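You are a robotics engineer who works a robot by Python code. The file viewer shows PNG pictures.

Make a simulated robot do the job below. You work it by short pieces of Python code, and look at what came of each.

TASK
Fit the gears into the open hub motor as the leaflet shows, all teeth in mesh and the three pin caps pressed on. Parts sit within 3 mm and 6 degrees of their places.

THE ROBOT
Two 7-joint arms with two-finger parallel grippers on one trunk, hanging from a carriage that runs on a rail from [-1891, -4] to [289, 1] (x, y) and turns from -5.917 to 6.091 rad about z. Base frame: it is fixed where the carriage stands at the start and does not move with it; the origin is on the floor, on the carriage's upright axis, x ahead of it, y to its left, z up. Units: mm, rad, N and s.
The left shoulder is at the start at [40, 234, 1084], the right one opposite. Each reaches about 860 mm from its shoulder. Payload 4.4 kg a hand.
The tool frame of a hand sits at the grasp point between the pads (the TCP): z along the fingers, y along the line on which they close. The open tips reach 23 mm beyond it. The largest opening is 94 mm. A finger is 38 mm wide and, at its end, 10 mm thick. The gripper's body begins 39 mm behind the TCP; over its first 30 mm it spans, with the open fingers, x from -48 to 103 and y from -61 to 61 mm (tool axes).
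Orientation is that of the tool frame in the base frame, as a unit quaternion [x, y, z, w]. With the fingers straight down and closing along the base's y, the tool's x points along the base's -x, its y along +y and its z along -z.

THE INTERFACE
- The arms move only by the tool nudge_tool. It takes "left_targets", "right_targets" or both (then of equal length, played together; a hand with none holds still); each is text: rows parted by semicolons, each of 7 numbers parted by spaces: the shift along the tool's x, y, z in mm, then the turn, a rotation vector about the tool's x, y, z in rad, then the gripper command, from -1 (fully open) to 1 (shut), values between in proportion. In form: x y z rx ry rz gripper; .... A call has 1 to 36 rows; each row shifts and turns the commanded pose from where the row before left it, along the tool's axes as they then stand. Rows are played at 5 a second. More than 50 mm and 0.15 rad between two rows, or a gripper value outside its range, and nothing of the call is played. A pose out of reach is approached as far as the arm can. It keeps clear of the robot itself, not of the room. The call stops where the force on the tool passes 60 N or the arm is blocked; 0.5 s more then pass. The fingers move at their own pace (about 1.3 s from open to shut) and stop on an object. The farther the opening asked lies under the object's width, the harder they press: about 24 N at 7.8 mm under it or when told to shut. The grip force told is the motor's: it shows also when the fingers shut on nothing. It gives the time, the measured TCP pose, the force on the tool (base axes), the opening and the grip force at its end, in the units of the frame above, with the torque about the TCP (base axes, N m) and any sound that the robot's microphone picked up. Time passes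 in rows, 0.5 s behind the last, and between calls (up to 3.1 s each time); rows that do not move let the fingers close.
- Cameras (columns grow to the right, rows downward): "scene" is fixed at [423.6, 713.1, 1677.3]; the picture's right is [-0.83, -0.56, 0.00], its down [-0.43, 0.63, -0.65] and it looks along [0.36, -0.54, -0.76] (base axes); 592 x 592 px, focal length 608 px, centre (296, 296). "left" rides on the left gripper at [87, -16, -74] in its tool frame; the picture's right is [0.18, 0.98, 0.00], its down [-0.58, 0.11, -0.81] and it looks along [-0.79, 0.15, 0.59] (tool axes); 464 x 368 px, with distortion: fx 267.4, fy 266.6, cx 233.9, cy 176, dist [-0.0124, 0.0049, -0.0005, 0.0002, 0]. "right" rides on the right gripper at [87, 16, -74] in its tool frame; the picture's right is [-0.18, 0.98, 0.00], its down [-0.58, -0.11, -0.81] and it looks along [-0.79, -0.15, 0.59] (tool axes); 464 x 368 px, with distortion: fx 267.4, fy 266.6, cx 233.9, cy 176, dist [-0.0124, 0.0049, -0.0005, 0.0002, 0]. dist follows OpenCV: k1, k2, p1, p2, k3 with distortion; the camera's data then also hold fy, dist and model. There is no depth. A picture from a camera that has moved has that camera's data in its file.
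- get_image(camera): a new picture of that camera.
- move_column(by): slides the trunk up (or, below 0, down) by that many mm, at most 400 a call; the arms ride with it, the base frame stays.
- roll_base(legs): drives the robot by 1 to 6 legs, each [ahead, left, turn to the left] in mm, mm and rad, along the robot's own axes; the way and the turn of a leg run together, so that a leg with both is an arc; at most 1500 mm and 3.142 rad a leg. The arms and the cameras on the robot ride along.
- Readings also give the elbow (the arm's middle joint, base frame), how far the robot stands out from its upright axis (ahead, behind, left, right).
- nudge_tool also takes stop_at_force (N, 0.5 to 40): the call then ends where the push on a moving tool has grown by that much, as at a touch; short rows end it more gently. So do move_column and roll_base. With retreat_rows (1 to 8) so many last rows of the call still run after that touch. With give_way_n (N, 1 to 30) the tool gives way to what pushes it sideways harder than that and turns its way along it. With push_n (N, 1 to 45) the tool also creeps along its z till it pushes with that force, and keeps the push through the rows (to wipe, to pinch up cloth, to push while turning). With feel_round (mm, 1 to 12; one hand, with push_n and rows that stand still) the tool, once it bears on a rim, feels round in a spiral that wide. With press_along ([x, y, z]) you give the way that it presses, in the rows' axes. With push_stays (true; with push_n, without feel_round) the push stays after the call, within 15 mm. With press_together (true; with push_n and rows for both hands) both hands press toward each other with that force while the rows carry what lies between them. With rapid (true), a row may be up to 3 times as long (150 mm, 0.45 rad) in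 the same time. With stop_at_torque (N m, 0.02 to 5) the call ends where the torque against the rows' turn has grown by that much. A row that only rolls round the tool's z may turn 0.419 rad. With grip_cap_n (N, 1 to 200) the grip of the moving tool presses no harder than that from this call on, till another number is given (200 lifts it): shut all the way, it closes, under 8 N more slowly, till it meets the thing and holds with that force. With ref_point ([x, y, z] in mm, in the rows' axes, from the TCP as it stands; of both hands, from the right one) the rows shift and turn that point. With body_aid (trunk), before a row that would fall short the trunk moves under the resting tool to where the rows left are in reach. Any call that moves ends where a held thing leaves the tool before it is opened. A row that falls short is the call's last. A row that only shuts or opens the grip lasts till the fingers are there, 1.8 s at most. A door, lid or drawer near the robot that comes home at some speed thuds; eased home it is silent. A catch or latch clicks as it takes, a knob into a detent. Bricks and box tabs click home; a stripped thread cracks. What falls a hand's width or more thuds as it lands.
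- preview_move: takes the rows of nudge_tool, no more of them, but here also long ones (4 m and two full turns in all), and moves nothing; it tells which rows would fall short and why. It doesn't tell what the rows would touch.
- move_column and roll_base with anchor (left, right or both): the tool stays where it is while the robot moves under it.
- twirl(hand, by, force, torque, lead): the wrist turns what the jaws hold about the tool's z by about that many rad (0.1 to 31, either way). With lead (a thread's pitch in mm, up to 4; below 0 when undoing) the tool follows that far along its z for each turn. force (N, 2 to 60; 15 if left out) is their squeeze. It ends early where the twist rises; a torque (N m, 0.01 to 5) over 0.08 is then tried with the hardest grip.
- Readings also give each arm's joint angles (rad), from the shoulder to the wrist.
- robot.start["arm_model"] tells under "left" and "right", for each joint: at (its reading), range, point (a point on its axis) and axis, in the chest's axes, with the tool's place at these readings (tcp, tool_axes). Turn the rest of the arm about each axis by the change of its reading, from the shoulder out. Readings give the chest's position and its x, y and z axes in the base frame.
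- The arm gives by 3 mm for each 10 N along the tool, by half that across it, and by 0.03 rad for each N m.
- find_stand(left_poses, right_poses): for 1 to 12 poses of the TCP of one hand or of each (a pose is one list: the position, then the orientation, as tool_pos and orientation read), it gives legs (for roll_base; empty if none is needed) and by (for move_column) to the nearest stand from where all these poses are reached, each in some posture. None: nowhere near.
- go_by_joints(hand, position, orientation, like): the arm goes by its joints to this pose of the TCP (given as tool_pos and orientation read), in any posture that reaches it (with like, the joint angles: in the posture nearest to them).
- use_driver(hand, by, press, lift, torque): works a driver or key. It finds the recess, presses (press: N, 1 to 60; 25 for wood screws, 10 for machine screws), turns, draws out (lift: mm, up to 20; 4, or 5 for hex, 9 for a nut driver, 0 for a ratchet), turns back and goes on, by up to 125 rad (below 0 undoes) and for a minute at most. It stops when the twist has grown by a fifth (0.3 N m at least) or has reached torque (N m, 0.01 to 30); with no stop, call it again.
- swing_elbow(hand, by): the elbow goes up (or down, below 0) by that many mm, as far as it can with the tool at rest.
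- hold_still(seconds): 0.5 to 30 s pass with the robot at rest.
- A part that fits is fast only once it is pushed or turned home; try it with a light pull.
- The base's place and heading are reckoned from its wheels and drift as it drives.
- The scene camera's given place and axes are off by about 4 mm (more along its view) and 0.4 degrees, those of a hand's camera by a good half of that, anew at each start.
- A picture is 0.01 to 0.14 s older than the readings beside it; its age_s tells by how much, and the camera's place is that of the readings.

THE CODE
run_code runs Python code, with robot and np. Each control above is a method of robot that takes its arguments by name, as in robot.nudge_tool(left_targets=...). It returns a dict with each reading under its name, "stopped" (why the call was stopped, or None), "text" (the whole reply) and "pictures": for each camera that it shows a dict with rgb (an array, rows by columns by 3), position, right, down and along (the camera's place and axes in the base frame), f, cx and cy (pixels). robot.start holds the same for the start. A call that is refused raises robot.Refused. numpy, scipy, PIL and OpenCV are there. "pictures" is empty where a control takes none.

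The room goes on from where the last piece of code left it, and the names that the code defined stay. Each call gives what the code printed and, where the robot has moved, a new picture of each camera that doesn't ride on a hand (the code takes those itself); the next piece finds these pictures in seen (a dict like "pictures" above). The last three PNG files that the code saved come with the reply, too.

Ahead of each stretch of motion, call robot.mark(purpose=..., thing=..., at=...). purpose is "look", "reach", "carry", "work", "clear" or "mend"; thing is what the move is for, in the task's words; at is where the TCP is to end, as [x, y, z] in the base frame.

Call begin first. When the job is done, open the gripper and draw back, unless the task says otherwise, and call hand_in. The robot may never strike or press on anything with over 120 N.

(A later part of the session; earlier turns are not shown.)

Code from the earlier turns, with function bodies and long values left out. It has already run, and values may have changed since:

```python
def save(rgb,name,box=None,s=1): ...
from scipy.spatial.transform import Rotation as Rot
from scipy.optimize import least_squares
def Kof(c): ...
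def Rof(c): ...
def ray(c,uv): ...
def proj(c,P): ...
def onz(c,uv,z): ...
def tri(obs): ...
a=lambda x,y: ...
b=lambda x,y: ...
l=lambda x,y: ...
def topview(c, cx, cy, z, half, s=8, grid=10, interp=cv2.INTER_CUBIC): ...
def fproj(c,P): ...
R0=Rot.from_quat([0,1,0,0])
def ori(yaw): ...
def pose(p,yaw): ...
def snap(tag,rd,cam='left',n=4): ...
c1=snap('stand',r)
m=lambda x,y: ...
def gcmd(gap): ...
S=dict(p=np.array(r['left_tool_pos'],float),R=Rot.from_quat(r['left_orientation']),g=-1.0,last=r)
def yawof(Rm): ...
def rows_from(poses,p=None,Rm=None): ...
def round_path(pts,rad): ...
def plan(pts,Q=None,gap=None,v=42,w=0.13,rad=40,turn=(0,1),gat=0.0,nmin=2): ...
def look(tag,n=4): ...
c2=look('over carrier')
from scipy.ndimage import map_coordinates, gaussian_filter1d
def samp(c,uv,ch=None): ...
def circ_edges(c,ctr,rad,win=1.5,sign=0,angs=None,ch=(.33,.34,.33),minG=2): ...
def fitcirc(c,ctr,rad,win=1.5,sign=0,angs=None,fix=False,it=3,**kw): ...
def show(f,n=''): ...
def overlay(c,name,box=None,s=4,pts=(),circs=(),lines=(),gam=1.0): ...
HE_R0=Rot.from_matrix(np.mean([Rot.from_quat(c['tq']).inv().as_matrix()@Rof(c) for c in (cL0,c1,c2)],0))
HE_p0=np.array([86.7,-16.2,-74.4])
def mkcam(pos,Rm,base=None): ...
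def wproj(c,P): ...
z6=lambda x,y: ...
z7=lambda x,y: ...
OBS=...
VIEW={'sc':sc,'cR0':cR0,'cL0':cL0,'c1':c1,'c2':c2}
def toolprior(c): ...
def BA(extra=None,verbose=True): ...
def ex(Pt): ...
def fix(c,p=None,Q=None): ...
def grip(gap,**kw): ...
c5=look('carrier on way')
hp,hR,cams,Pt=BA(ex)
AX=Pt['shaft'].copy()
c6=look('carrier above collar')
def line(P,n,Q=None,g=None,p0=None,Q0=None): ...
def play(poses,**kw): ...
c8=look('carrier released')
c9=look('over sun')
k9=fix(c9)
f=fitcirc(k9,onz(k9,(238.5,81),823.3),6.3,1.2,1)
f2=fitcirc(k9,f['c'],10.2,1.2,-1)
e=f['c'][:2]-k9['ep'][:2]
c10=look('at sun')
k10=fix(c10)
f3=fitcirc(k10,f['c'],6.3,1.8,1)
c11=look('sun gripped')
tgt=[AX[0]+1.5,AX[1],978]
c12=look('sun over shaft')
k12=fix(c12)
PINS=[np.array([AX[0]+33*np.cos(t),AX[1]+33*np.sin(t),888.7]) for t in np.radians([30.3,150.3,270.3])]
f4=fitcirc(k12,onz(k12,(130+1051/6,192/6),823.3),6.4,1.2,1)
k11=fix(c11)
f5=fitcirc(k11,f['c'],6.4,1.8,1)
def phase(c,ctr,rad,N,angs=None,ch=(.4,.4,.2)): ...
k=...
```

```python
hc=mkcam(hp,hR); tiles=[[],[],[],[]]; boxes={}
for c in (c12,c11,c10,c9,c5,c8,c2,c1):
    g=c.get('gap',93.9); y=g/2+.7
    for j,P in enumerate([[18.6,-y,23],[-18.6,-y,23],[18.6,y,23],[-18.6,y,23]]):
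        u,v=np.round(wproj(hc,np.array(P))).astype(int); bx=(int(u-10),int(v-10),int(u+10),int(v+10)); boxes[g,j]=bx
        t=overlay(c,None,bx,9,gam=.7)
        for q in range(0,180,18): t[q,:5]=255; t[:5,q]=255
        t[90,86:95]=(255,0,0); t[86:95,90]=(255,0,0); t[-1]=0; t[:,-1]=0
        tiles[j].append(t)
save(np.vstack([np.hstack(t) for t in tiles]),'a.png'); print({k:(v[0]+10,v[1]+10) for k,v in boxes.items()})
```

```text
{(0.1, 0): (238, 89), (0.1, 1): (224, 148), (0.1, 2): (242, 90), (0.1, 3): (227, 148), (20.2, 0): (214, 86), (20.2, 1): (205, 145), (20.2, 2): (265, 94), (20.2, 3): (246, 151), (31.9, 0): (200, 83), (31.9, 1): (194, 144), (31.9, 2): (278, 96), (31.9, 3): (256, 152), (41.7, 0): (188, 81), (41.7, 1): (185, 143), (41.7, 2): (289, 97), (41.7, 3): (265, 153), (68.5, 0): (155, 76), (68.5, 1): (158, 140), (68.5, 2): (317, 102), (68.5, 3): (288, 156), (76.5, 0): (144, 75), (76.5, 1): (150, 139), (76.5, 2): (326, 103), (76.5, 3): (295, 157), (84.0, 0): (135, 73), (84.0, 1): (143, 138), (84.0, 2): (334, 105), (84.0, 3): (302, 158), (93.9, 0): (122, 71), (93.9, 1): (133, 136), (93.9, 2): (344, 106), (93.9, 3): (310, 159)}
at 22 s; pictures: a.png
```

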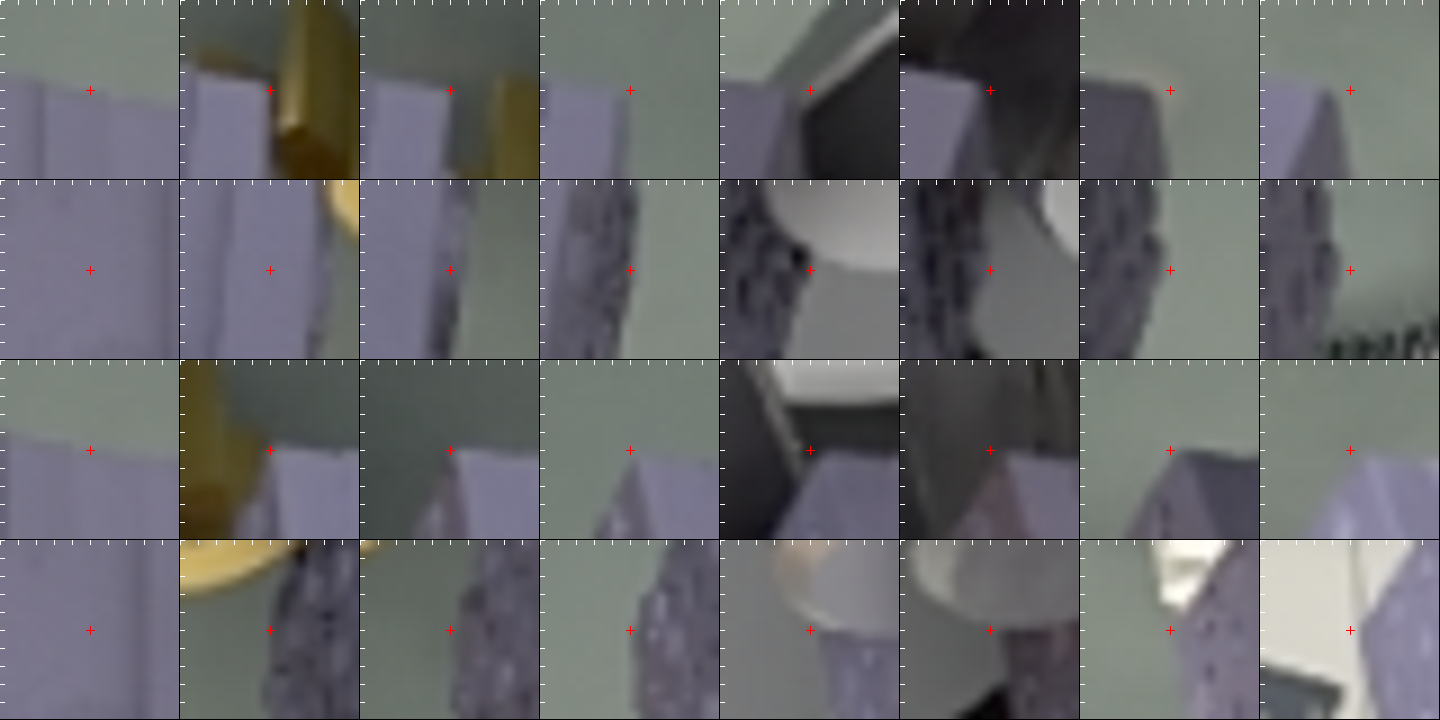

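```python
import inspect
FN=[(20.2,(214.0,85.4),(265.1,94.0)),(31.9,(200.0,83.2),(278.3,96.0)),(41.7,(187.3,81.2),(289.3,97.7)),(68.5,(153.3,75.8),(318.5,102.4)),(76.5,(143,74.4),(327.4,103.5)),(84,(133,72.7),(335.2,105)),(93.9,(119.3,70.8),(345.7,106.7))]
FF=[(84,(142.3,138),(303,156.9)),(93.9,(131.5,137.3),(311.2,158.8))]
SIGP=.55
def BA(extra=None,verbose=True,only=None):
    vn=list(OBS); pn=sorted({k for v in OBS.values() for k in v if sum(k in w for w in OBS.values())>1})
    P0=np.array([tri([(VIEW[v],OBS[v][k]) for v in vn if k in OBS[v]])[0] for k in pn])
    pri={v:(toolprior(VIEW[v]) if 'tq' in VIEW[v] else (VIEW[v]['position'],Rot.from_matrix(Rof(VIEW[v])))) for v in vn}
    NB=9
    def unpack(x):
        hp=HE_p0+x[:3]; hR=Rot.from_rotvec(x[3:6]/100)*HE_R0; cams={}
        for i,v in enumerate(vn):
            d=x[NB+6*i:NB+6+6*i]; p=pri[v][0]+d[:3]; Q=Rot.from_rotvec(d[3:]/100)*pri[v][1]
            cams[v]=mkcam(p+Q.apply(hp),Q*hR,VIEW[v]) if 'tq' in VIEW[v] else mkcam(p,Q,VIEW[v])
            cams[v]['ep'],cams[v]['eR']=p,Q
        return hp,hR,cams,dict(zip(pn,x[NB+6*len(vn):].reshape(-1,3)))
    def f(x):
        hp,hR,cams,Pt=unpack(x); res=[x[:3]/2,x[3:6]/0.3,[(x[6]-18.7)/.4,(x[7]-.45)/.2,(x[8]-22.8)/.4]]
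        for i,v in enumerate(vn):
            d=x[NB+6*i:NB+6+6*i]
            sg={'sc':[4,4,5,.5,.5,.5],'cR0':[3,3,2,.35,.35,.5],'cL0':[3,3,SIGP,.15,.15,.4]}.get(v,[SIGP,SIGP,SIGP*.7,.15,.15,.12]); res.append(d/np.array(sg))
            ks=[k for k in OBS[v] if k in Pt]
            res.append(((wproj(cams[v],np.array([Pt[k] for k in ks]))-np.array([OBS[v][k] for k in ks]))/.35).ravel())
        hc=mkcam(hp,hR)
        for L_,sx,sg in ((FN,1,.5),(FF,-1,.8)):
            P=np.array([[sx*x[6],sy*(g/2+x[7]),x[8]] for g,_,_ in L_ for sy in (-1,1)]); uv=np.array([q for _,u,v in L_ for q in (u,v)])
            res.append(((wproj(hc,P)-uv)/sg).ravel())
        if extra: res.append(extra(Pt))
        return np.concatenate(res)
    x0=np.r_[np.zeros(6),18.7,.45,22.8,np.zeros(6*len(vn)),P0.ravel()]
    s=least_squares(f,x0,loss='soft_l1',f_scale=2); hp,hR,cams,Pt=unpack(s.x)
    sd=np.sqrt(np.diag(np.linalg.inv(s.jac.T@s.jac)))
    print('cost',s.cost,'HE',s.x[:NB],'sd',sd[:NB])
    if verbose:
        for i,v in enumerate(vn): print(v,s.x[NB+6*i:NB+6+6*i],{k:np.round(wproj(cams[v],Pt[k])-OBS[v][k],1).tolist() for k in OBS[v] if k in Pt and np.abs(wproj(cams[v],Pt[k])-OBS[v][k]).max()>.7})
    for j,k in enumerate(pn):
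        if only is None or k in only: print(k,Pt[k],sd[NB+6*len(vn):].reshape(-1,3)[j])
    return hp,hR,cams,Pt
def addc(vn,c,name,ctr,rad,win,sign,**kw):
    k=fix(c); ff=fitcirc(k,ctr,rad,win,sign,**kw); show(ff,vn+' '+name); VIEW[vn]=c; OBS.setdefault(vn,{})[name]=tuple(proj(k,ff['c'])); return ff
addc('c6',c6,'shaft',AX,4.1,.9,-1); addc('c8',c8,'shaft',onz(fix(c8),(60+511/3,10+540/3),902.5),4.1,.7,-1)
OBS['c8']['p2']=(60+62/3,10+368/3); OBS['c8']['bolt1']=(60+932/3,10+158/3)
OBS['c8'].pop('p2')
addc('c9',c9,'sun',f['c'],6.3,1,1); addc('c10',c10,'sun',f3['c'],6.5,1,1)
VIEW['c12']=c12; OBS['c12']=dict(cap2=(130+349/6,442/6))
save(np.vstack([np.hstack([overlay(c8,None,(0,0,464,240),1.8),overlay(c9,None,(0,0,464,240),1.8)]),np.hstack([overlay(c10,None,(0,0,464,240),1.8),overlay(c12,None,(0,0,464,240),1.8)])]),'a.png')
hp,hR,cams,Pt=BA(ex)
```

```text
c6 shaft [773.03 185.56 902.52] r 4.20 res 0.06 n 70
c8 shaft [773.73 186.07 902.5 ] r 4.33 res 0.07 n 70
c9 sun [758.73 394.85 823.3 ] r 6.32 res 0.07 n 72
c10 sun [759.15 394.46 823.3 ] r 6.61 res 0.06 n 72
cost 43.317322484722254 HE [-1.32  1.22  2.8  -0.02 -0.27  0.18 18.56  0.73 22.76] sd [0.34 0.24 0.52 0.16 0.17 0.14 0.15 0.11 0.39]
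sc [-1.88  2.26  7.65 -0.28  0.41 -0.23] {}
cR0 [-0.89  2.85  0.36  0.12  0.28 -0.15] {}
cL0 [-0.82 -0.31  0.32 -0.06 -0.06  0.25] {'shaft': [-0.1, 0.9]}
c1 [-0.26  0.49  0.3   0.09  0.07  0.  ] {}
c2 [ 0.3   0.65 -0.03  0.03 -0.02  0.02] {}
c3 [ 1.08  0.29  0.04 -0.   -0.03  0.02] {}
c5 [-0.56 -0.41 -0.15  0.03 -0.08 -0.08] {'cap2': [-0.1, 0.9]}
c6 [ 0.15  0.04  0.09  0.   -0.   -0.  ] {}
c8 [ 0.06  0.01 -0.29  0.02 -0.02 -0.02] {}
c9 [ 0.27 -0.44  0.06 -0.02 -0.01 -0.  ] {}
c10 [-0.1  -0.1  -0.06 -0.    0.   -0.  ] {}
c12 [-0.69 -0.65 -0.18 -0.05  0.07 -0.02] {}
bolt1 [712.33 246.71 811.51] [0.5  0.5  0.83]
bolt2 [834.94 125.54 811.51] [0.75 0.52 0.83]
cap2 [814.91 315.87 809.14] [0.62 0.49 0.88]
cap3 [805.2  453.77 809.14] [0.96 0.8  0.89]
hole [790.47  17.07 806.62] [0.65 0.57 0.99]
key [764.72 180.89 865.64] [0.49 0.36 0.87]
p1 [889.07  37.14 811.19] [0.82 0.61 0.93]
p2 [893.96 130.87 811.19] [0.79 0.53 0.93]
p3 [906.11 202.78 811.19] [0.81 0.54 0.93]
pinA [812.05  -8.13 827.11] [0.49 0.4  0.63]
pinB [801.9   48.14 827.1 ] [0.47 0.39 0.63]
pinC [758.29  11.18 827.14] [0.47 0.41 0.64]
ring [954.98 -62.71 812.08] [1.34 1.   1.63]
shaft [774.01 186.3  901.44] [0.48 0.34 0.66]
sun [760.55 394.63 821.57] [0.97 0.41 1.26]
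washer [ 729.54 -178.69  812.72] [0.67 1.09 1.05]
at 22 s; pictures: a.png
```

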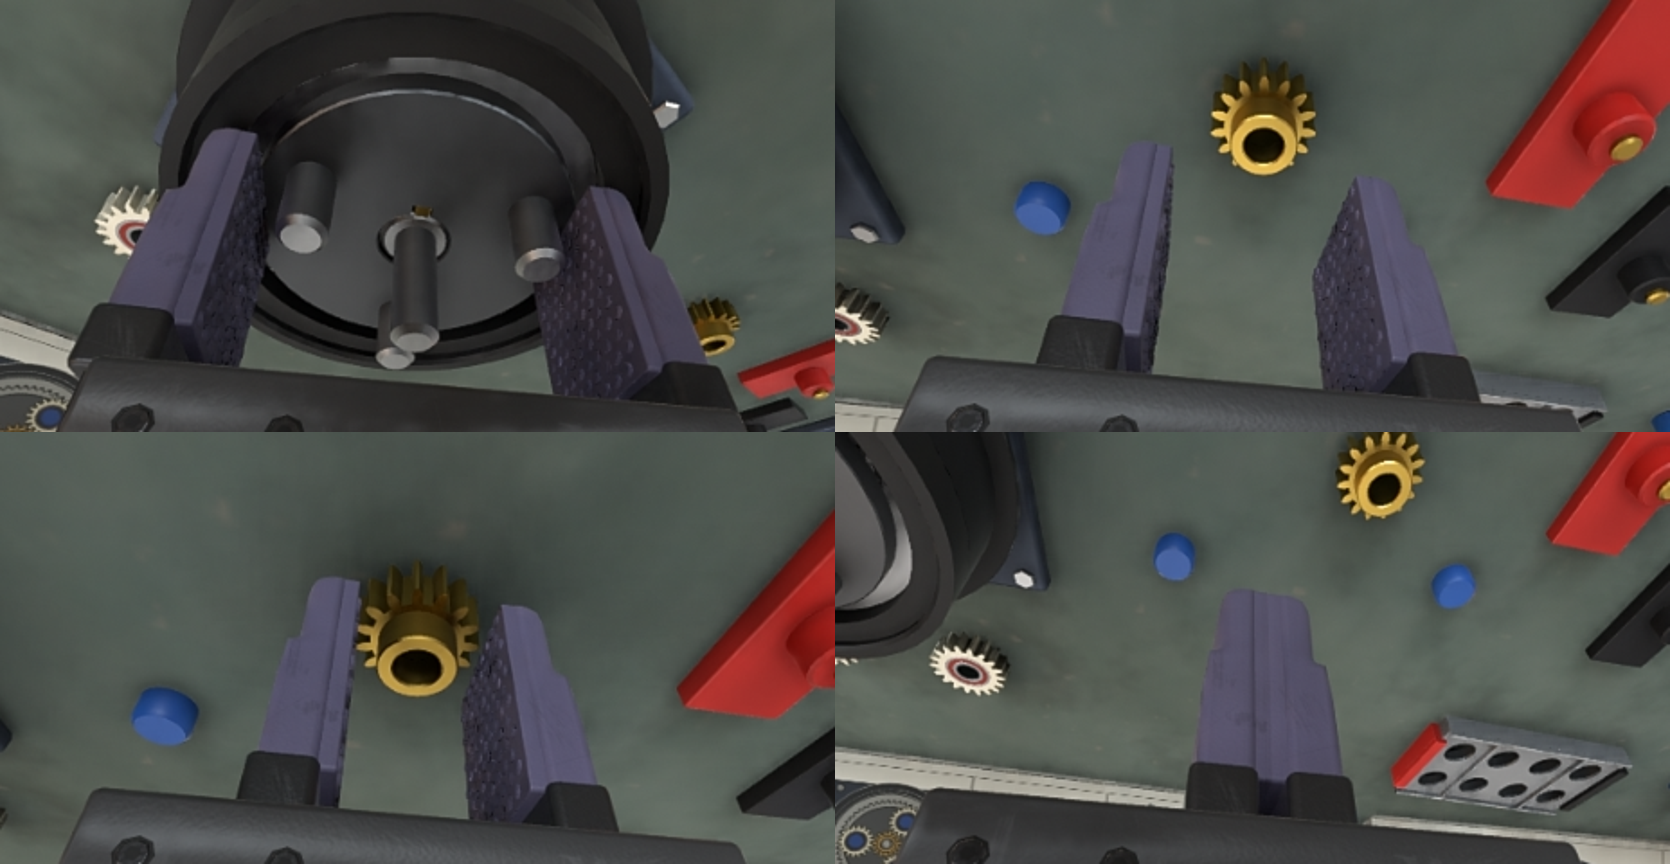

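```python
OBS['c8']['sun']=(718/1.8,343/1.8); OBS['c9']['bolt3']=(16.7,130); OBS['c12']['bolt3']=(104.4,81.7)
for vn,c,n,uv in [('c9',c9,'cap2',(113.9,120.6)),('c10',c10,'cap2',(90.6,164.4)),('c12',c12,'cap2',(188.2,73.7)),('c12',c12,'cap3',(345.6,89.4))]:
    addc(vn,c,n,onz(fix(c),uv,809.3),9.2,1.3,0)
addc('c12',c12,'p3',onz(fix(c12),(73.3,132.8),811.3),10.6,1.2,1)
for n in ('p1','p2','p3'): addc('c1',c1,n,onz(fix(c1),OBS['c1'][n],811.3),10.6,1.5,1)
hp,hR,cams,Pt=BA(ex,False)
k12=cams['c12']; f4=fitcirc(k12,onz(k12,(130+1051/6,192/6),Pt['sun'][2]),6.3,1.2,1); show(f4)
xy=f4['c'][:2]+[.5,0]
robot.mark(purpose='mend',thing='sun gear',at=[*xy,835])
play(plan([[*xy,880],[*xy,841]],0,gap=29,v=26,rad=30))
play(line([*xy,833],8),stop_at_force=3)
c13=look('at sun again'); k13=fix(c13); print(k13['ep'])
f3=fitcirc(k13,f4['c'],6.5,1.8,1); show(f3); print(f3['c']-k13['ep'])
overlay(k13,'a.png',(150,50,320,180),7,circs=[(f4['c'],6.3)],gam=.8)
```

```text
c9 cap2 [815.39 317.06 809.3 ] r 9.53 res 0.23 n 71
c10 cap2 [816.11 316.23 809.3 ] r 9.42 res 0.39 n 70
c12 cap2 [816.24 316.67 809.3 ] r 8.17 res 0.10 n 72
c12 cap3 [806.08 454.76 809.3 ] r 9.02 res 0.32 n 72
c12 p3 [907.05 201.75 811.3 ] r 11.03 res 0.27 n 72
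c1 p1 [889.91  36.35 811.3 ] r 10.66 res 0.16 n 72
c1 p2 [894.68 130.12 811.3 ] r 10.54 res 0.12 n 72
c1 p3 [907.15 202.13 811.3 ] r 10.50 res 0.10 n 72
cost 55.17224861280845 HE [-1.24  1.24  2.94 -0.07 -0.39  0.26 18.55  0.72 22.77] sd [0.34 0.23 0.52 0.15 0.17 0.14 0.15 0.11 0.39]
bolt1 [712.83 246.95 811.84] [0.48 0.47 0.79]
bolt2 [834.88 125.31 811.84] [0.73 0.51 0.8 ]
bolt3 [834.61 246.65 812.09] [1.29 0.92 1.41]
cap2 [815.37 316.1  809.24] [0.53 0.37 0.68]
cap3 [805.64 454.13 809.25] [0.68 0.6  0.69]
hole [790.51  17.   806.76] [0.65 0.56 0.99]
key [764.8  180.84 865.92] [0.48 0.35 0.85]
p1 [889.32  37.02 811.95] [0.78 0.6  0.85]
p2 [893.94 130.79 811.94] [0.74 0.53 0.85]
p3 [906.01 202.4  811.95] [0.74 0.49 0.85]
pinA [812.07  -8.23 827.2 ] [0.49 0.4  0.63]
pinB [801.97  48.05 827.19] [0.47 0.38 0.63]
pinC [758.33  11.14 827.22] [0.47 0.4  0.64]
ring [955.09 -62.93 812.45] [1.33 0.99 1.63]
shaft [774.05 186.2  901.72] [0.46 0.33 0.65]
sun [760.02 394.4  821.55] [0.59 0.42 0.82]
washer [ 729.48 -178.86  812.75] [0.67 1.09 1.04]
 [760.02 395.47 821.55] r 6.23 res 0.08 n 72
t 23.9 stopped None | pos [761.1 397.4 840.1] err [ 0.58  1.93 -0.9 ] yaw -0.00 roterr [-0.11 -0.11  0.  ] | F [0.1, 0.0, 0.4] T [-0.02, -0.01, 0.02] gap 28.9 0.2
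    left_joint angles: [1.136, 1.658, -1.414, 2.023, 1.484, -1.304, 0.681]
    left_elbow: [497.7, 570.6, 1089.8]
    left joints allow a turn about the tool's z of: [3.665, -2.269]
t 26.1 stopped stopped in row 8 (left hand): the force on the tool changed by as much as was asked; the commanded pose now lies on the row's line, as far along as the tool got | pos [759.7 398.  835.2] err [-0.82  2.53  2.2 ] yaw -0.00 roterr [-0.11 -0.    0.  ] | F [0.7, -0.1, -0.3] T [0.01, -0.04, -0.02] gap 28.9 0.0
    left_joint angles: [1.127, 1.655, -1.419, 2.021, 1.477, -1.293, 0.684]
    left_elbow: [499.3, 569.9, 1088.6]
    left joints allow a turn about the tool's z of: [3.665, -2.269]
    stopped in row 8 (left hand): the force on the tool changed by as much as was asked; the commanded pose now lies on the row's line, as far along as the tool got
    cmd now [760.52 395.47 835.2 ]
[760.09 397.03 834.83]
 [760.63 396.45 821.55] r 6.64 res 0.06 n 72
[  0.54  -0.58 -13.28]
at 26 s; pictures: scene, a.png
```

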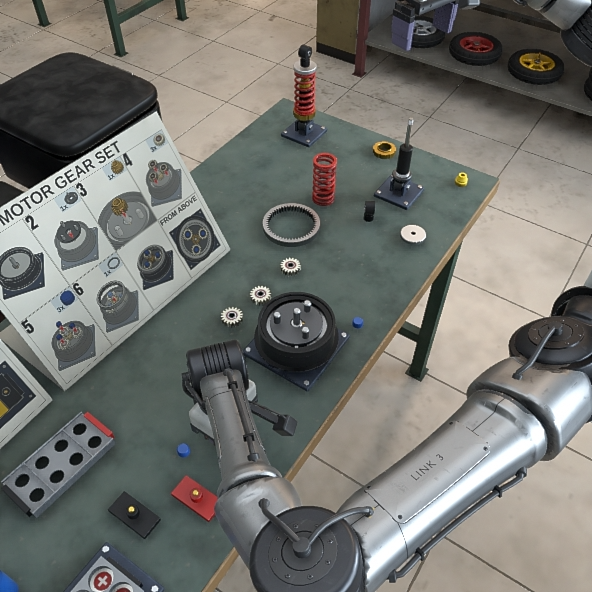

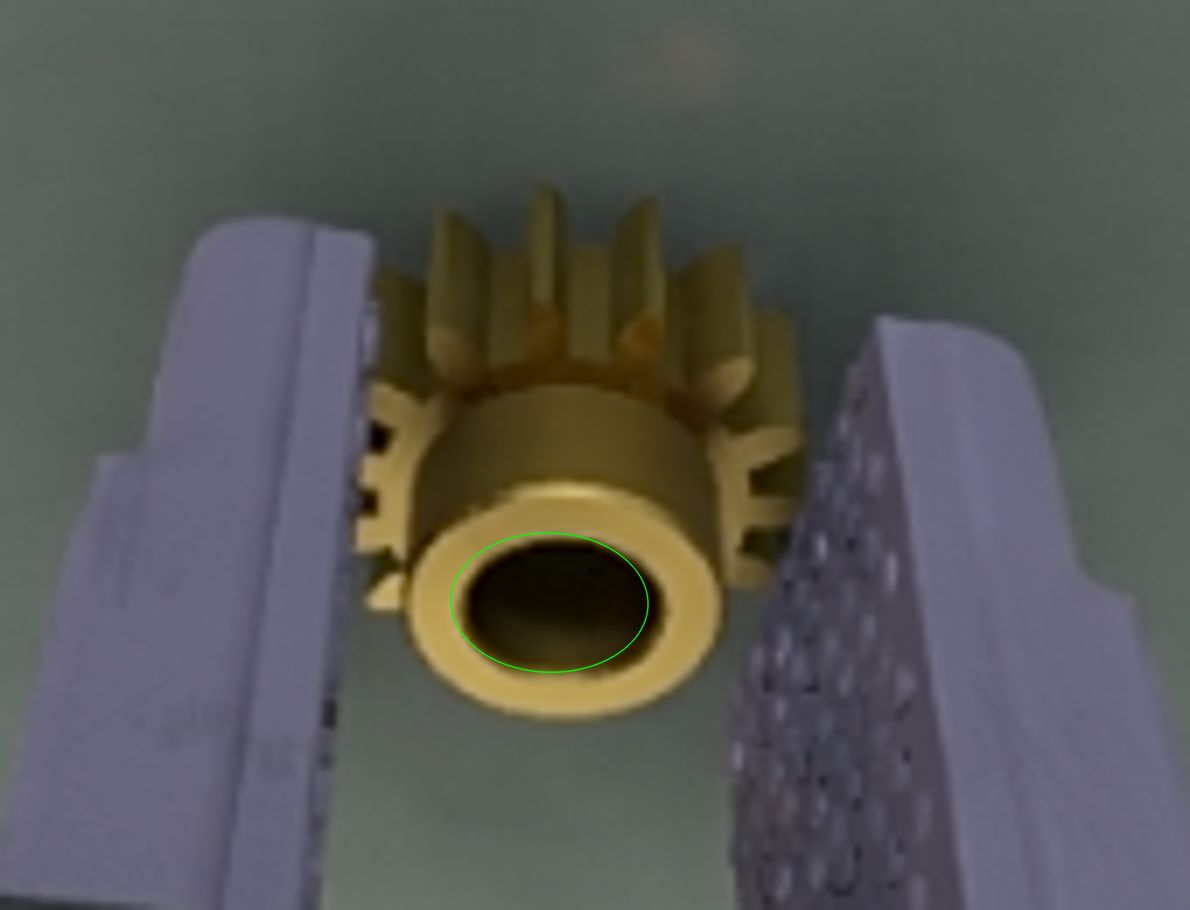

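```python
S['p'][1]+=0.8
robot.mark(purpose='mend',thing='sun gear',at=list(S['p']))
grip(0); c14=look('sun gripped again')
robot.mark(purpose='carry',thing='sun gear',at=list(S['p']+[0,0,30]))
play(plan([S['p']+[0,0,30]],0,v=9))
c15=look('sun lifted')
save(np.hstack([overlay(c14,None,(170,50,300,170),5,gam=.8),overlay(c15,None,(170,50,300,170),5,gam=.8)]),'a.png')
```

```text
t 26.8 stopped None | pos [759.7 398.1 835.3] err [-0.82  1.83  0.1 ] yaw -0.00 roterr [-0.11 -0.    0.  ] | F [0.0, 0.2, 0.4] T [0.01, 0.01, 0.0] gap 20.3 23.9
    left_mean force: [-0.2, 0.11, 0.13]
    left_joint angles: [1.127, 1.655, -1.419, 2.021, 1.477, -1.293, 0.684]
    left_elbow: [499.3, 569.9, 1088.6]
    left joints allow a turn about the tool's z of: [3.665, -2.269]
t 28.4 stopped None | pos [758.  396.2 866.1] err [-2.52 -0.07  0.9 ] yaw -0.00 roterr [-0.11 -0.   -0.  ] | F [0.3, -0.6, 0.0] T [0.02, 0.01, -0.04] gap 20.3 23.7
    left_joint angles: [1.159, 1.674, -1.361, 2.04, 1.517, -1.37, 0.679]
    left_elbow: [492.1, 572.2, 1094.5]
    left joints allow a turn about the tool's z of: [3.665, -2.269]
at 28 s; pictures: scene, a.png
```

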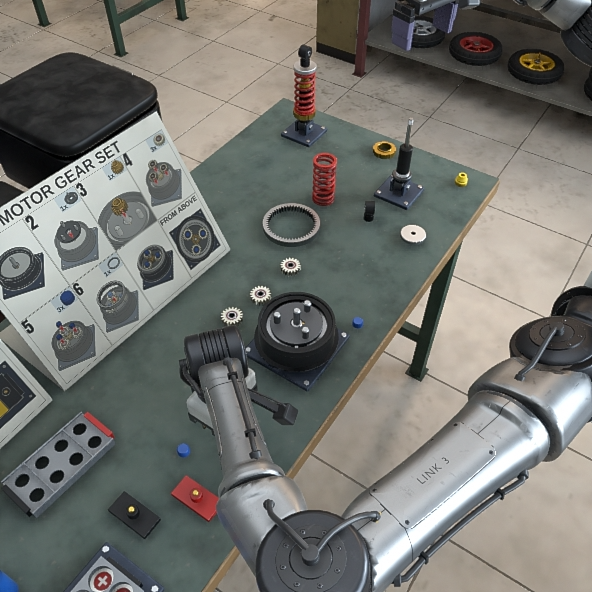

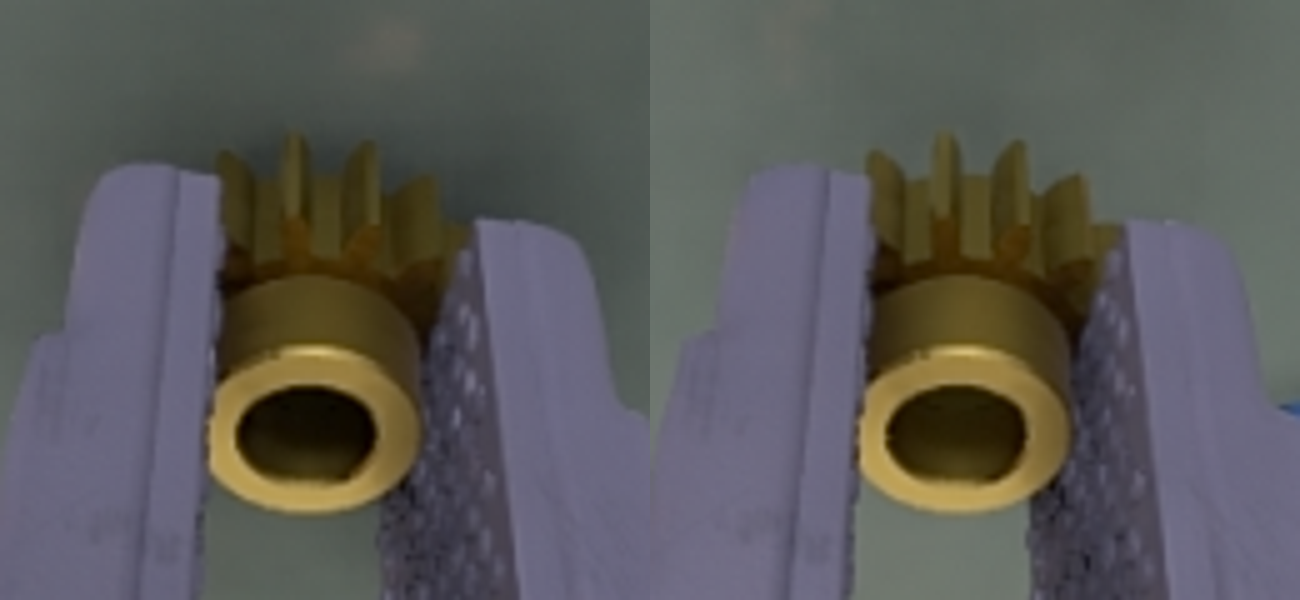

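```python
AX=Pt['shaft'].copy()
tgt=[AX[0],AX[1],975]
robot.mark(purpose='carry',thing='sun gear',at=tgt)
play(plan([[762,385,925],[770,290,985],[tgt[0],tgt[1]+8,988],tgt],0,v=32,rad=40))
c16=look('sun over shaft'); k16=fix(c16); print(k16['ep']-S['p'])
PINS=[np.array([AX[0]+33*np.cos(t),AX[1]+33*np.sin(t),887.6]) for t in np.radians([30.3,150.3,270.3])]
overlay(k16,'a.png',(130,0,340,180),6,circs=[(AX,4.2)]+[(p,4.2) for p in PINS],gam=.8)
```

```text
t 31.0 stopped None | pos [771.3 186.7 976.2] err [-2.75  0.5   1.2 ] yaw 0.11 roterr [-0.11 -0.    0.11] | F [0.0, -0.5, -1.1] T [-0.03, -0.03, 0.02] gap 20.3 24.1
    left_joint angles: [1.393, 1.171, -1.183, 2.142, 1.634, -1.794, 1.269]
    left_elbow: [650.3, 480.0, 1062.6]
    left joints allow a turn about the tool's z of: [4.189, -1.745]
[-2.6  -0.35  1.6 ]
at 31 s; pictures: scene, a.png
```

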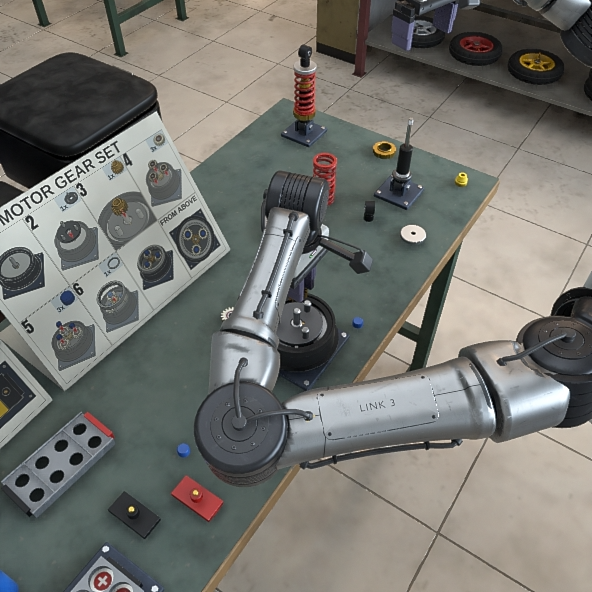

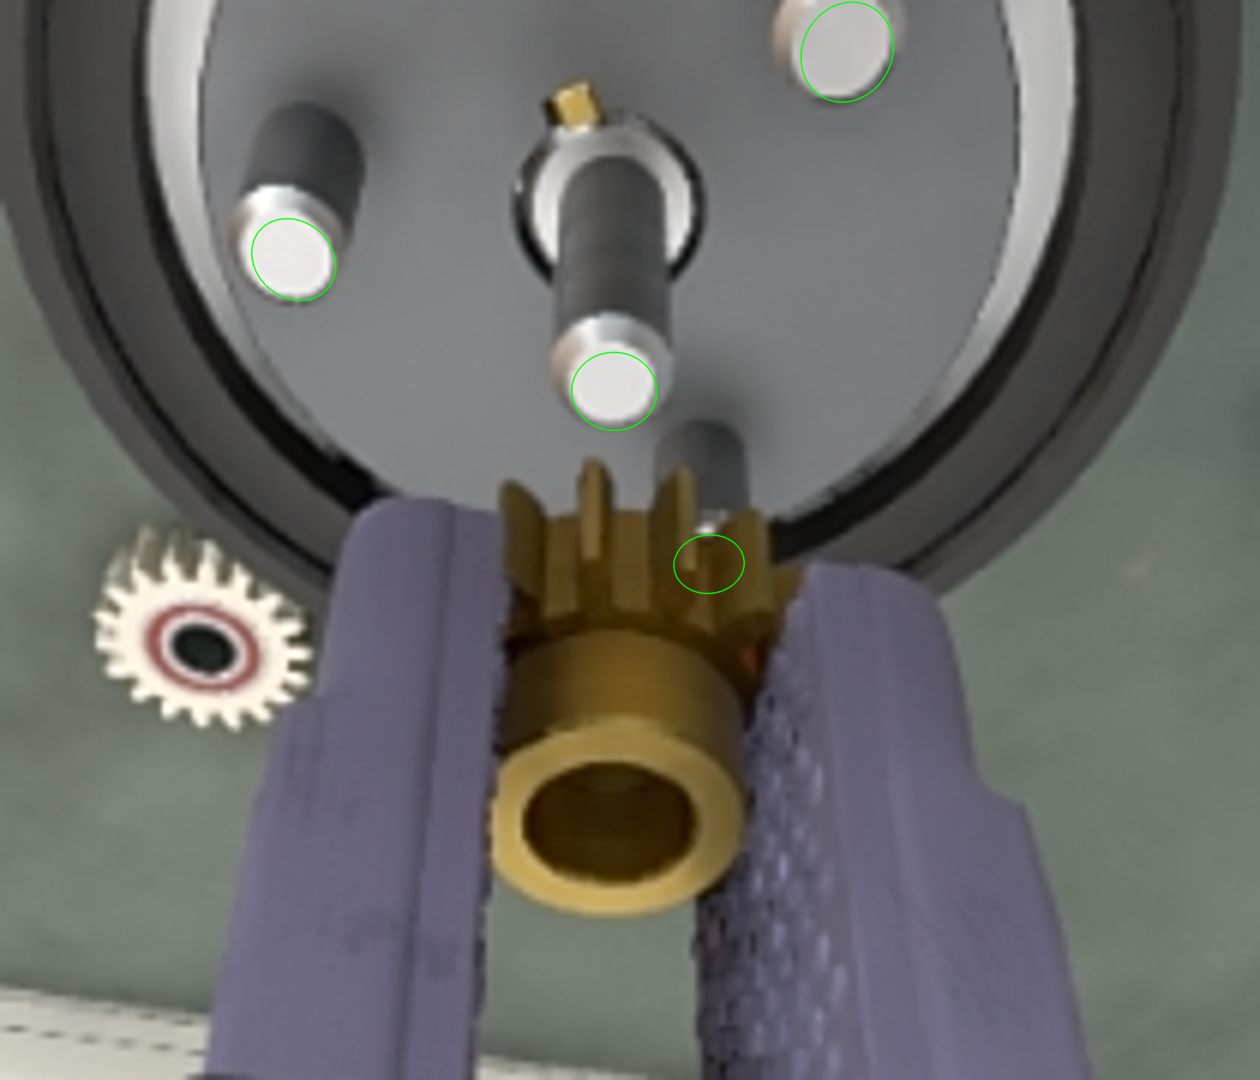

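```python
addc('c16',c16,'shaft',AX,4.1,.8,-1)
addc('c16',c16,'P1',PINS[1],4.1,.8,-1); addc('c16',c16,'P2',PINS[2],4.1,.8,-1)
addc('c16',c16,'p2',Pt['p2'],10.6,1.3,1)
k8=fix(c8)
addc('c8',c8,'P2',onz(k8,(60+321/3,10+366/3),887.6),4.1,.7,-1)
OBS['c8']['P1']=(60+721/3,10+420/3); OBS['c8']['P0']=(60+478/3,10+572/3)
def ex2(Pt):
    return np.r_[ex(Pt),[(np.linalg.norm(Pt[i]-Pt[j])-57.158)/.1 for i,j in [('P0','P1'),('P1','P2'),('P0','P2')]],[(Pt['P0'][2]-Pt[j][2])/.1 for j in ('P1','P2')],((Pt['P0']+Pt['P1']+Pt['P2'])/3-Pt['shaft'])[:2]/.25]
hp,hR,cams,Pt=BA(ex2,False,['shaft','P0','P1','P2','sun','p2'])
AX=Pt['shaft'].copy(); PINS=[Pt['P%d'%i] for i in range(3)]; print([np.degrees(np.arctan2(*(p-AX)[[1,0]])) for p in PINS])
def toolcam(c):
    d=mkcam(R0.apply(hp),R0*hR,c); return d   # frame: origin TCP, x=-tool x, y=tool y, z up
ft=fitcirc(toolcam(c16),[0.5,0,-13.2],6.5,1.2,1); show(ft); ft2=fitcirc(toolcam(c16),ft['c'],10,1.0,0,angs=np.arange(-80,81,4)); show(ft2)
sun_t=R0.inv().apply(ft['c'])
k=cams['c16']; e=AX[:2]-(k['ep']+k['eR'].apply(sun_t+[0,0,22]))[:2]; print(e,k['ep'])
tgt=[*(S['p'][:2]+e),940]
robot.mark(purpose='carry',thing='sun gear',at=[*AX[:2],940])
play(plan([tgt],0,v=14))
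c17=look('sun at shaft'); k17=fix(c17); print(k17['ep'])
overlay(k17,'a.png',(60,0,400,220),3.8,circs=[(AX,4.2)]+[(p,4.2) for p in PINS],gam=.8)
```

```text
c16 shaft [773.13 185.72 901.72] r 4.23 res 0.05 n 70
c16 P1 [744.83 201.75 887.6 ] r 4.47 res 0.03 n 52
c16 P2 [773.78 152.43 887.6 ] r 4.53 res 0.05 n 69
c16 p2 [893.33 129.81 811.94] r 10.46 res 0.13 n 72
c8 P2 [774.79 153.14 887.6 ] r 4.52 res 0.04 n 71
Traceback (most recent call last):
  File "code27", line 10, in <module>
    hp,hR,cams,Pt=BA(ex2,False,['shaft','P0','P1','P2','sun','p2'])
                  ~~^^^^^^^^^^^^^^^^^^^^^^^^^^^^^^^^^^^^^^^^^^^^^^^
  File "code23", line 32, in BA
    s=least_squares(f,x0,loss='soft_l1',f_scale=2); hp,hR,cams,Pt=unpack(s.x)
  File "code23", line 29, in f
    if extra: res.append(extra(Pt))
                         ~~~~~^^^^
  File "code27", line 9, in ex2
    return np.r_[ex(Pt),[(np.linalg.norm(Pt[i]-Pt[j])-57.158)/.1 for i,j in [('P0','P1'),('P1','P2'),('P0','P2')]],[(Pt['P0'][2]-Pt[j][2])/.1 for j in ('P1','P2')],((Pt['P0']+Pt['P1']+Pt['P2'])/3-Pt['shaft'])[:2]/.25]
                                         ~~^^^
KeyError: 'P0'
at 31 s; pictures: none, as the robot has not moved
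```

```python
ks=dict(cams['sc']); ks['rgb']=seen['scene']['rgb']
overlay(ks,'b.png',(255,280,345,360),10,circs=[(AX,4.2)]+[(p,4.2) for p in PINS])
OBS['sc']['P0']=tuple(proj(ks,fitcirc(ks,PINS[0],5,2.5,-1)['c'])); print(OBS['sc']['P0'],proj(ks,PINS[0]))
hp,hR,cams,Pt=BA(ex2,False,['shaft','P0','P1','P2','sun','p2'])
AX=Pt['shaft'].copy(); PINS=[Pt['P%d'%i] for i in range(3)]; print([np.degrees(np.arctan2(*(p-AX)[[1,0]])) for p in PINS])
def toolcam(c):
    d=mkcam(R0.apply(hp),R0*hR,c); return d   # frame: origin TCP, x=-tool x, y=tool y, z up
ft=fitcirc(toolcam(c16),[0.5,0,-13.2],6.5,1.2,1); show(ft); ft2=fitcirc(toolcam(c16),ft['c'],10,1.0,0,angs=np.arange(-80,81,4)); show(ft2)
sun_t=R0.inv().apply(ft['c'])
k=cams['c16']; e=AX[:2]-(k['ep']+k['eR'].apply(sun_t+[0,0,22]))[:2]; print(e,k['ep'])
assert np.linalg.norm(e)<4
tgt=[*(S['p'][:2]+e),940]
robot.mark(purpose='carry',thing='sun gear',at=[*AX[:2],940])
play(plan([tgt],0,v=14))
c17=look('sun at shaft'); k17=fix(c17); print(k17['ep'])
overlay(k17,'a.png',(60,0,400,220),3.8,circs=[(AX,4.2)]+[(p,4.5) for p in PINS],gam=.8)
```

```text
(np.float64(278.61890979551254), np.float64(313.0431200683382)) [277.1  314.25]
cost 67.43440066309937 HE [-1.17  1.15  2.97 -0.14 -0.45  0.24 18.57  0.73 22.76] sd [0.33 0.22 0.51 0.14 0.17 0.14 0.15 0.11 0.39]
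P0 [802.78 202.41 887.76] [0.41 0.32 0.61]
P1 [745.63 202.13 887.74] [0.4  0.3  0.61]
P2 [774.44 152.81 887.78] [0.42 0.29 0.61]
p2 [894.2  130.57 811.8 ] [0.71 0.46 0.84]
shaft [774.1  186.14 901.57] [0.4  0.28 0.6 ]
sun [759.8  394.56 821.73] [0.6  0.4  0.82]
[np.float64(29.56312599627052), np.float64(150.67830274732628), np.float64(-89.40922632517943)]
 [  0.4    0.01 -13.2 ] r 6.64 res 0.04 n 72
 [  0.48   0.08 -13.2 ] r 9.94 res 0.07 n 41
[1.5  0.04] [772.18 186.13 976.68]
t 32.1 stopped None | pos [775.5 187.3 939.8] err [-0.05  1.06 -0.2 ] yaw -0.00 roterr [-0.11 -0.   -0.  ] | F [-0.1, -0.2, -0.7] T [-0.01, -0.01, -0.01] gap 20.3 24.4
    left_joint angles: [1.319, 1.18, -1.213, 2.143, 1.559, -1.726, 1.25]
    left_elbow: [642.6, 481.8, 1050.6]
    left joints allow a turn about the tool's z of: [4.189, -1.745]
[775.59 186.59 939.32]
at 32 s; pictures: scene, b.png, a.png
```

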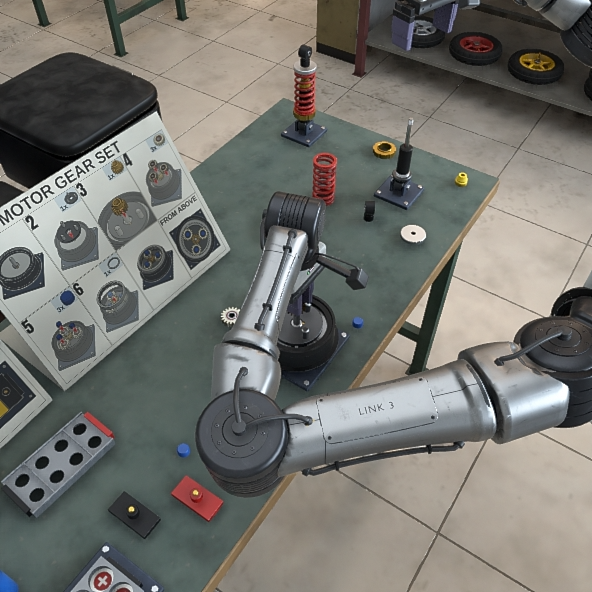

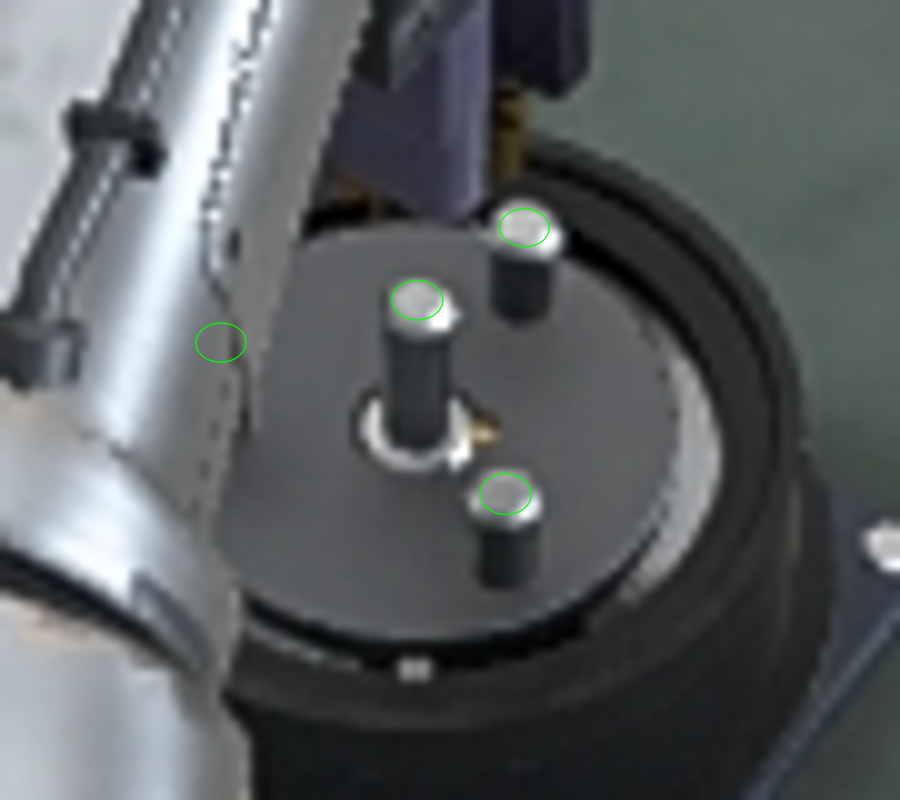

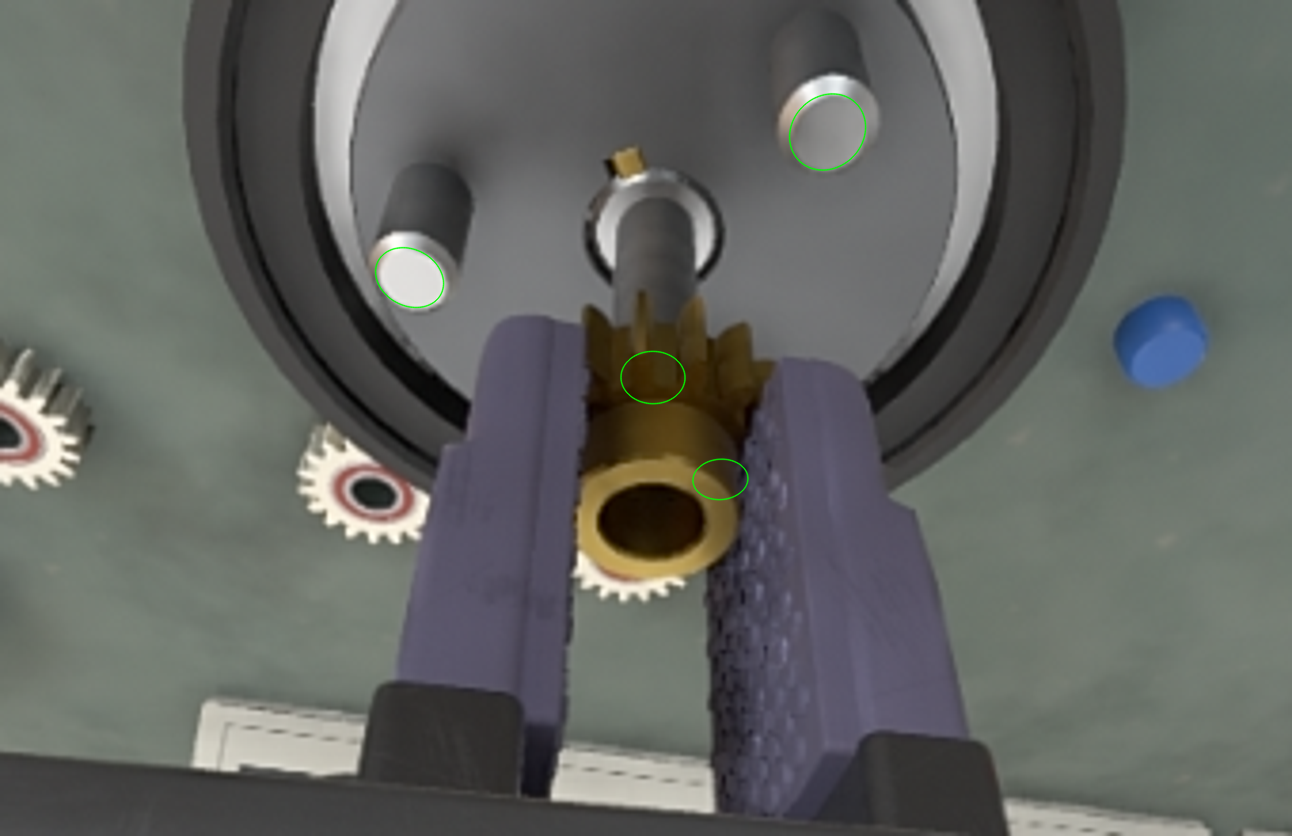

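```python
OBS['sc']['P0']=(277.1,314.25)
addc('c17',c17,'P1',PINS[1],4.5,.8,0); addc('c17',c17,'P2',PINS[2],4.5,.8,-1); addc('c17',c17,'p2',Pt['p2'],10.6,1.3,1)
hp,hR,cams,Pt=BA(ex2,False,['shaft','P0','P1','P2'])
AX=Pt['shaft'].copy(); PINS=[Pt['P%d'%i] for i in range(3)]
k=cams['c17']; e=AX[:2]-(k['ep']+k['eR'].apply(sun_t+[0,0,22]))[:2]; print(e,k['ep'])
assert np.linalg.norm(e)<3
p1_=S['p']+[*e,-1.5]; p2_=np.r_[p1_[:2],932]; p3_=np.r_[p1_[:2],899]
robot.mark(purpose='carry',thing='sun gear',at=[*AX[:2],903])
play(line(p1_,2)+line(p2_,3,p0=p1_)+line(p3_,10,p0=p2_),stop_at_force=7)
c18=look('sun down'); k18=fix(c18); print(k18['ep'])
overlay(k18,'a.png',(60,0,400,220),3.8,circs=[(AX,4.2)]+[(p,4.5) for p in PINS],gam=.8)
```

```text
c17 P1 [745.75 202.44 887.74] r 4.45 res 0.03 n 72
c17 P2 [774.66 153.19 887.78] r 4.52 res 0.05 n 69
c17 p2 [894.8  130.74 811.8 ] r 10.61 res 0.20 n 64
cost 59.786289699063516 HE [-1.21  1.18  2.99 -0.13 -0.44  0.25 18.56  0.72 22.77] sd [0.32 0.22 0.51 0.14 0.16 0.14 0.15 0.11 0.39]
P0 [802.92 202.69 887.49] [0.38 0.28 0.58]
P1 [745.76 202.33 887.48] [0.38 0.27 0.59]
P2 [774.65 153.03 887.51] [0.39 0.25 0.58]
shaft [774.17 186.26 901.48] [0.39 0.26 0.59]
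[-1.72 -0.12] [775.51 186.44 939.22]
t 35.9 stopped stopped in row 15 (left hand): the force on the tool changed by as much as was asked; the commanded pose now lies on the row's line, as far along as the tool got | pos [772.6 186.9 903. ] err [-1.24  0.78  4.  ] yaw -0.00 roterr [-0.11 -0.   -0.  ] | F [-0.6, -0.4, 1.5] T [-0.03, -0.03, 0.05] gap 19.9 24.6
    left_joint angles: [1.248, 1.183, -1.243, 2.152, 1.487, -1.658, 1.246]
    left_elbow: [642.0, 483.4, 1036.3]
    left joints allow a turn about the tool's z of: [4.189, -1.745]
    stopped in row 15 (left hand): the force on the tool changed by as much as was asked; the commanded pose now lies on the row's line, as far along as the tool got
    cmd now [773.84 186.12 903.  ]
[773.25 185.93 902.67]
at 36 s; pictures: scene, a.png
```

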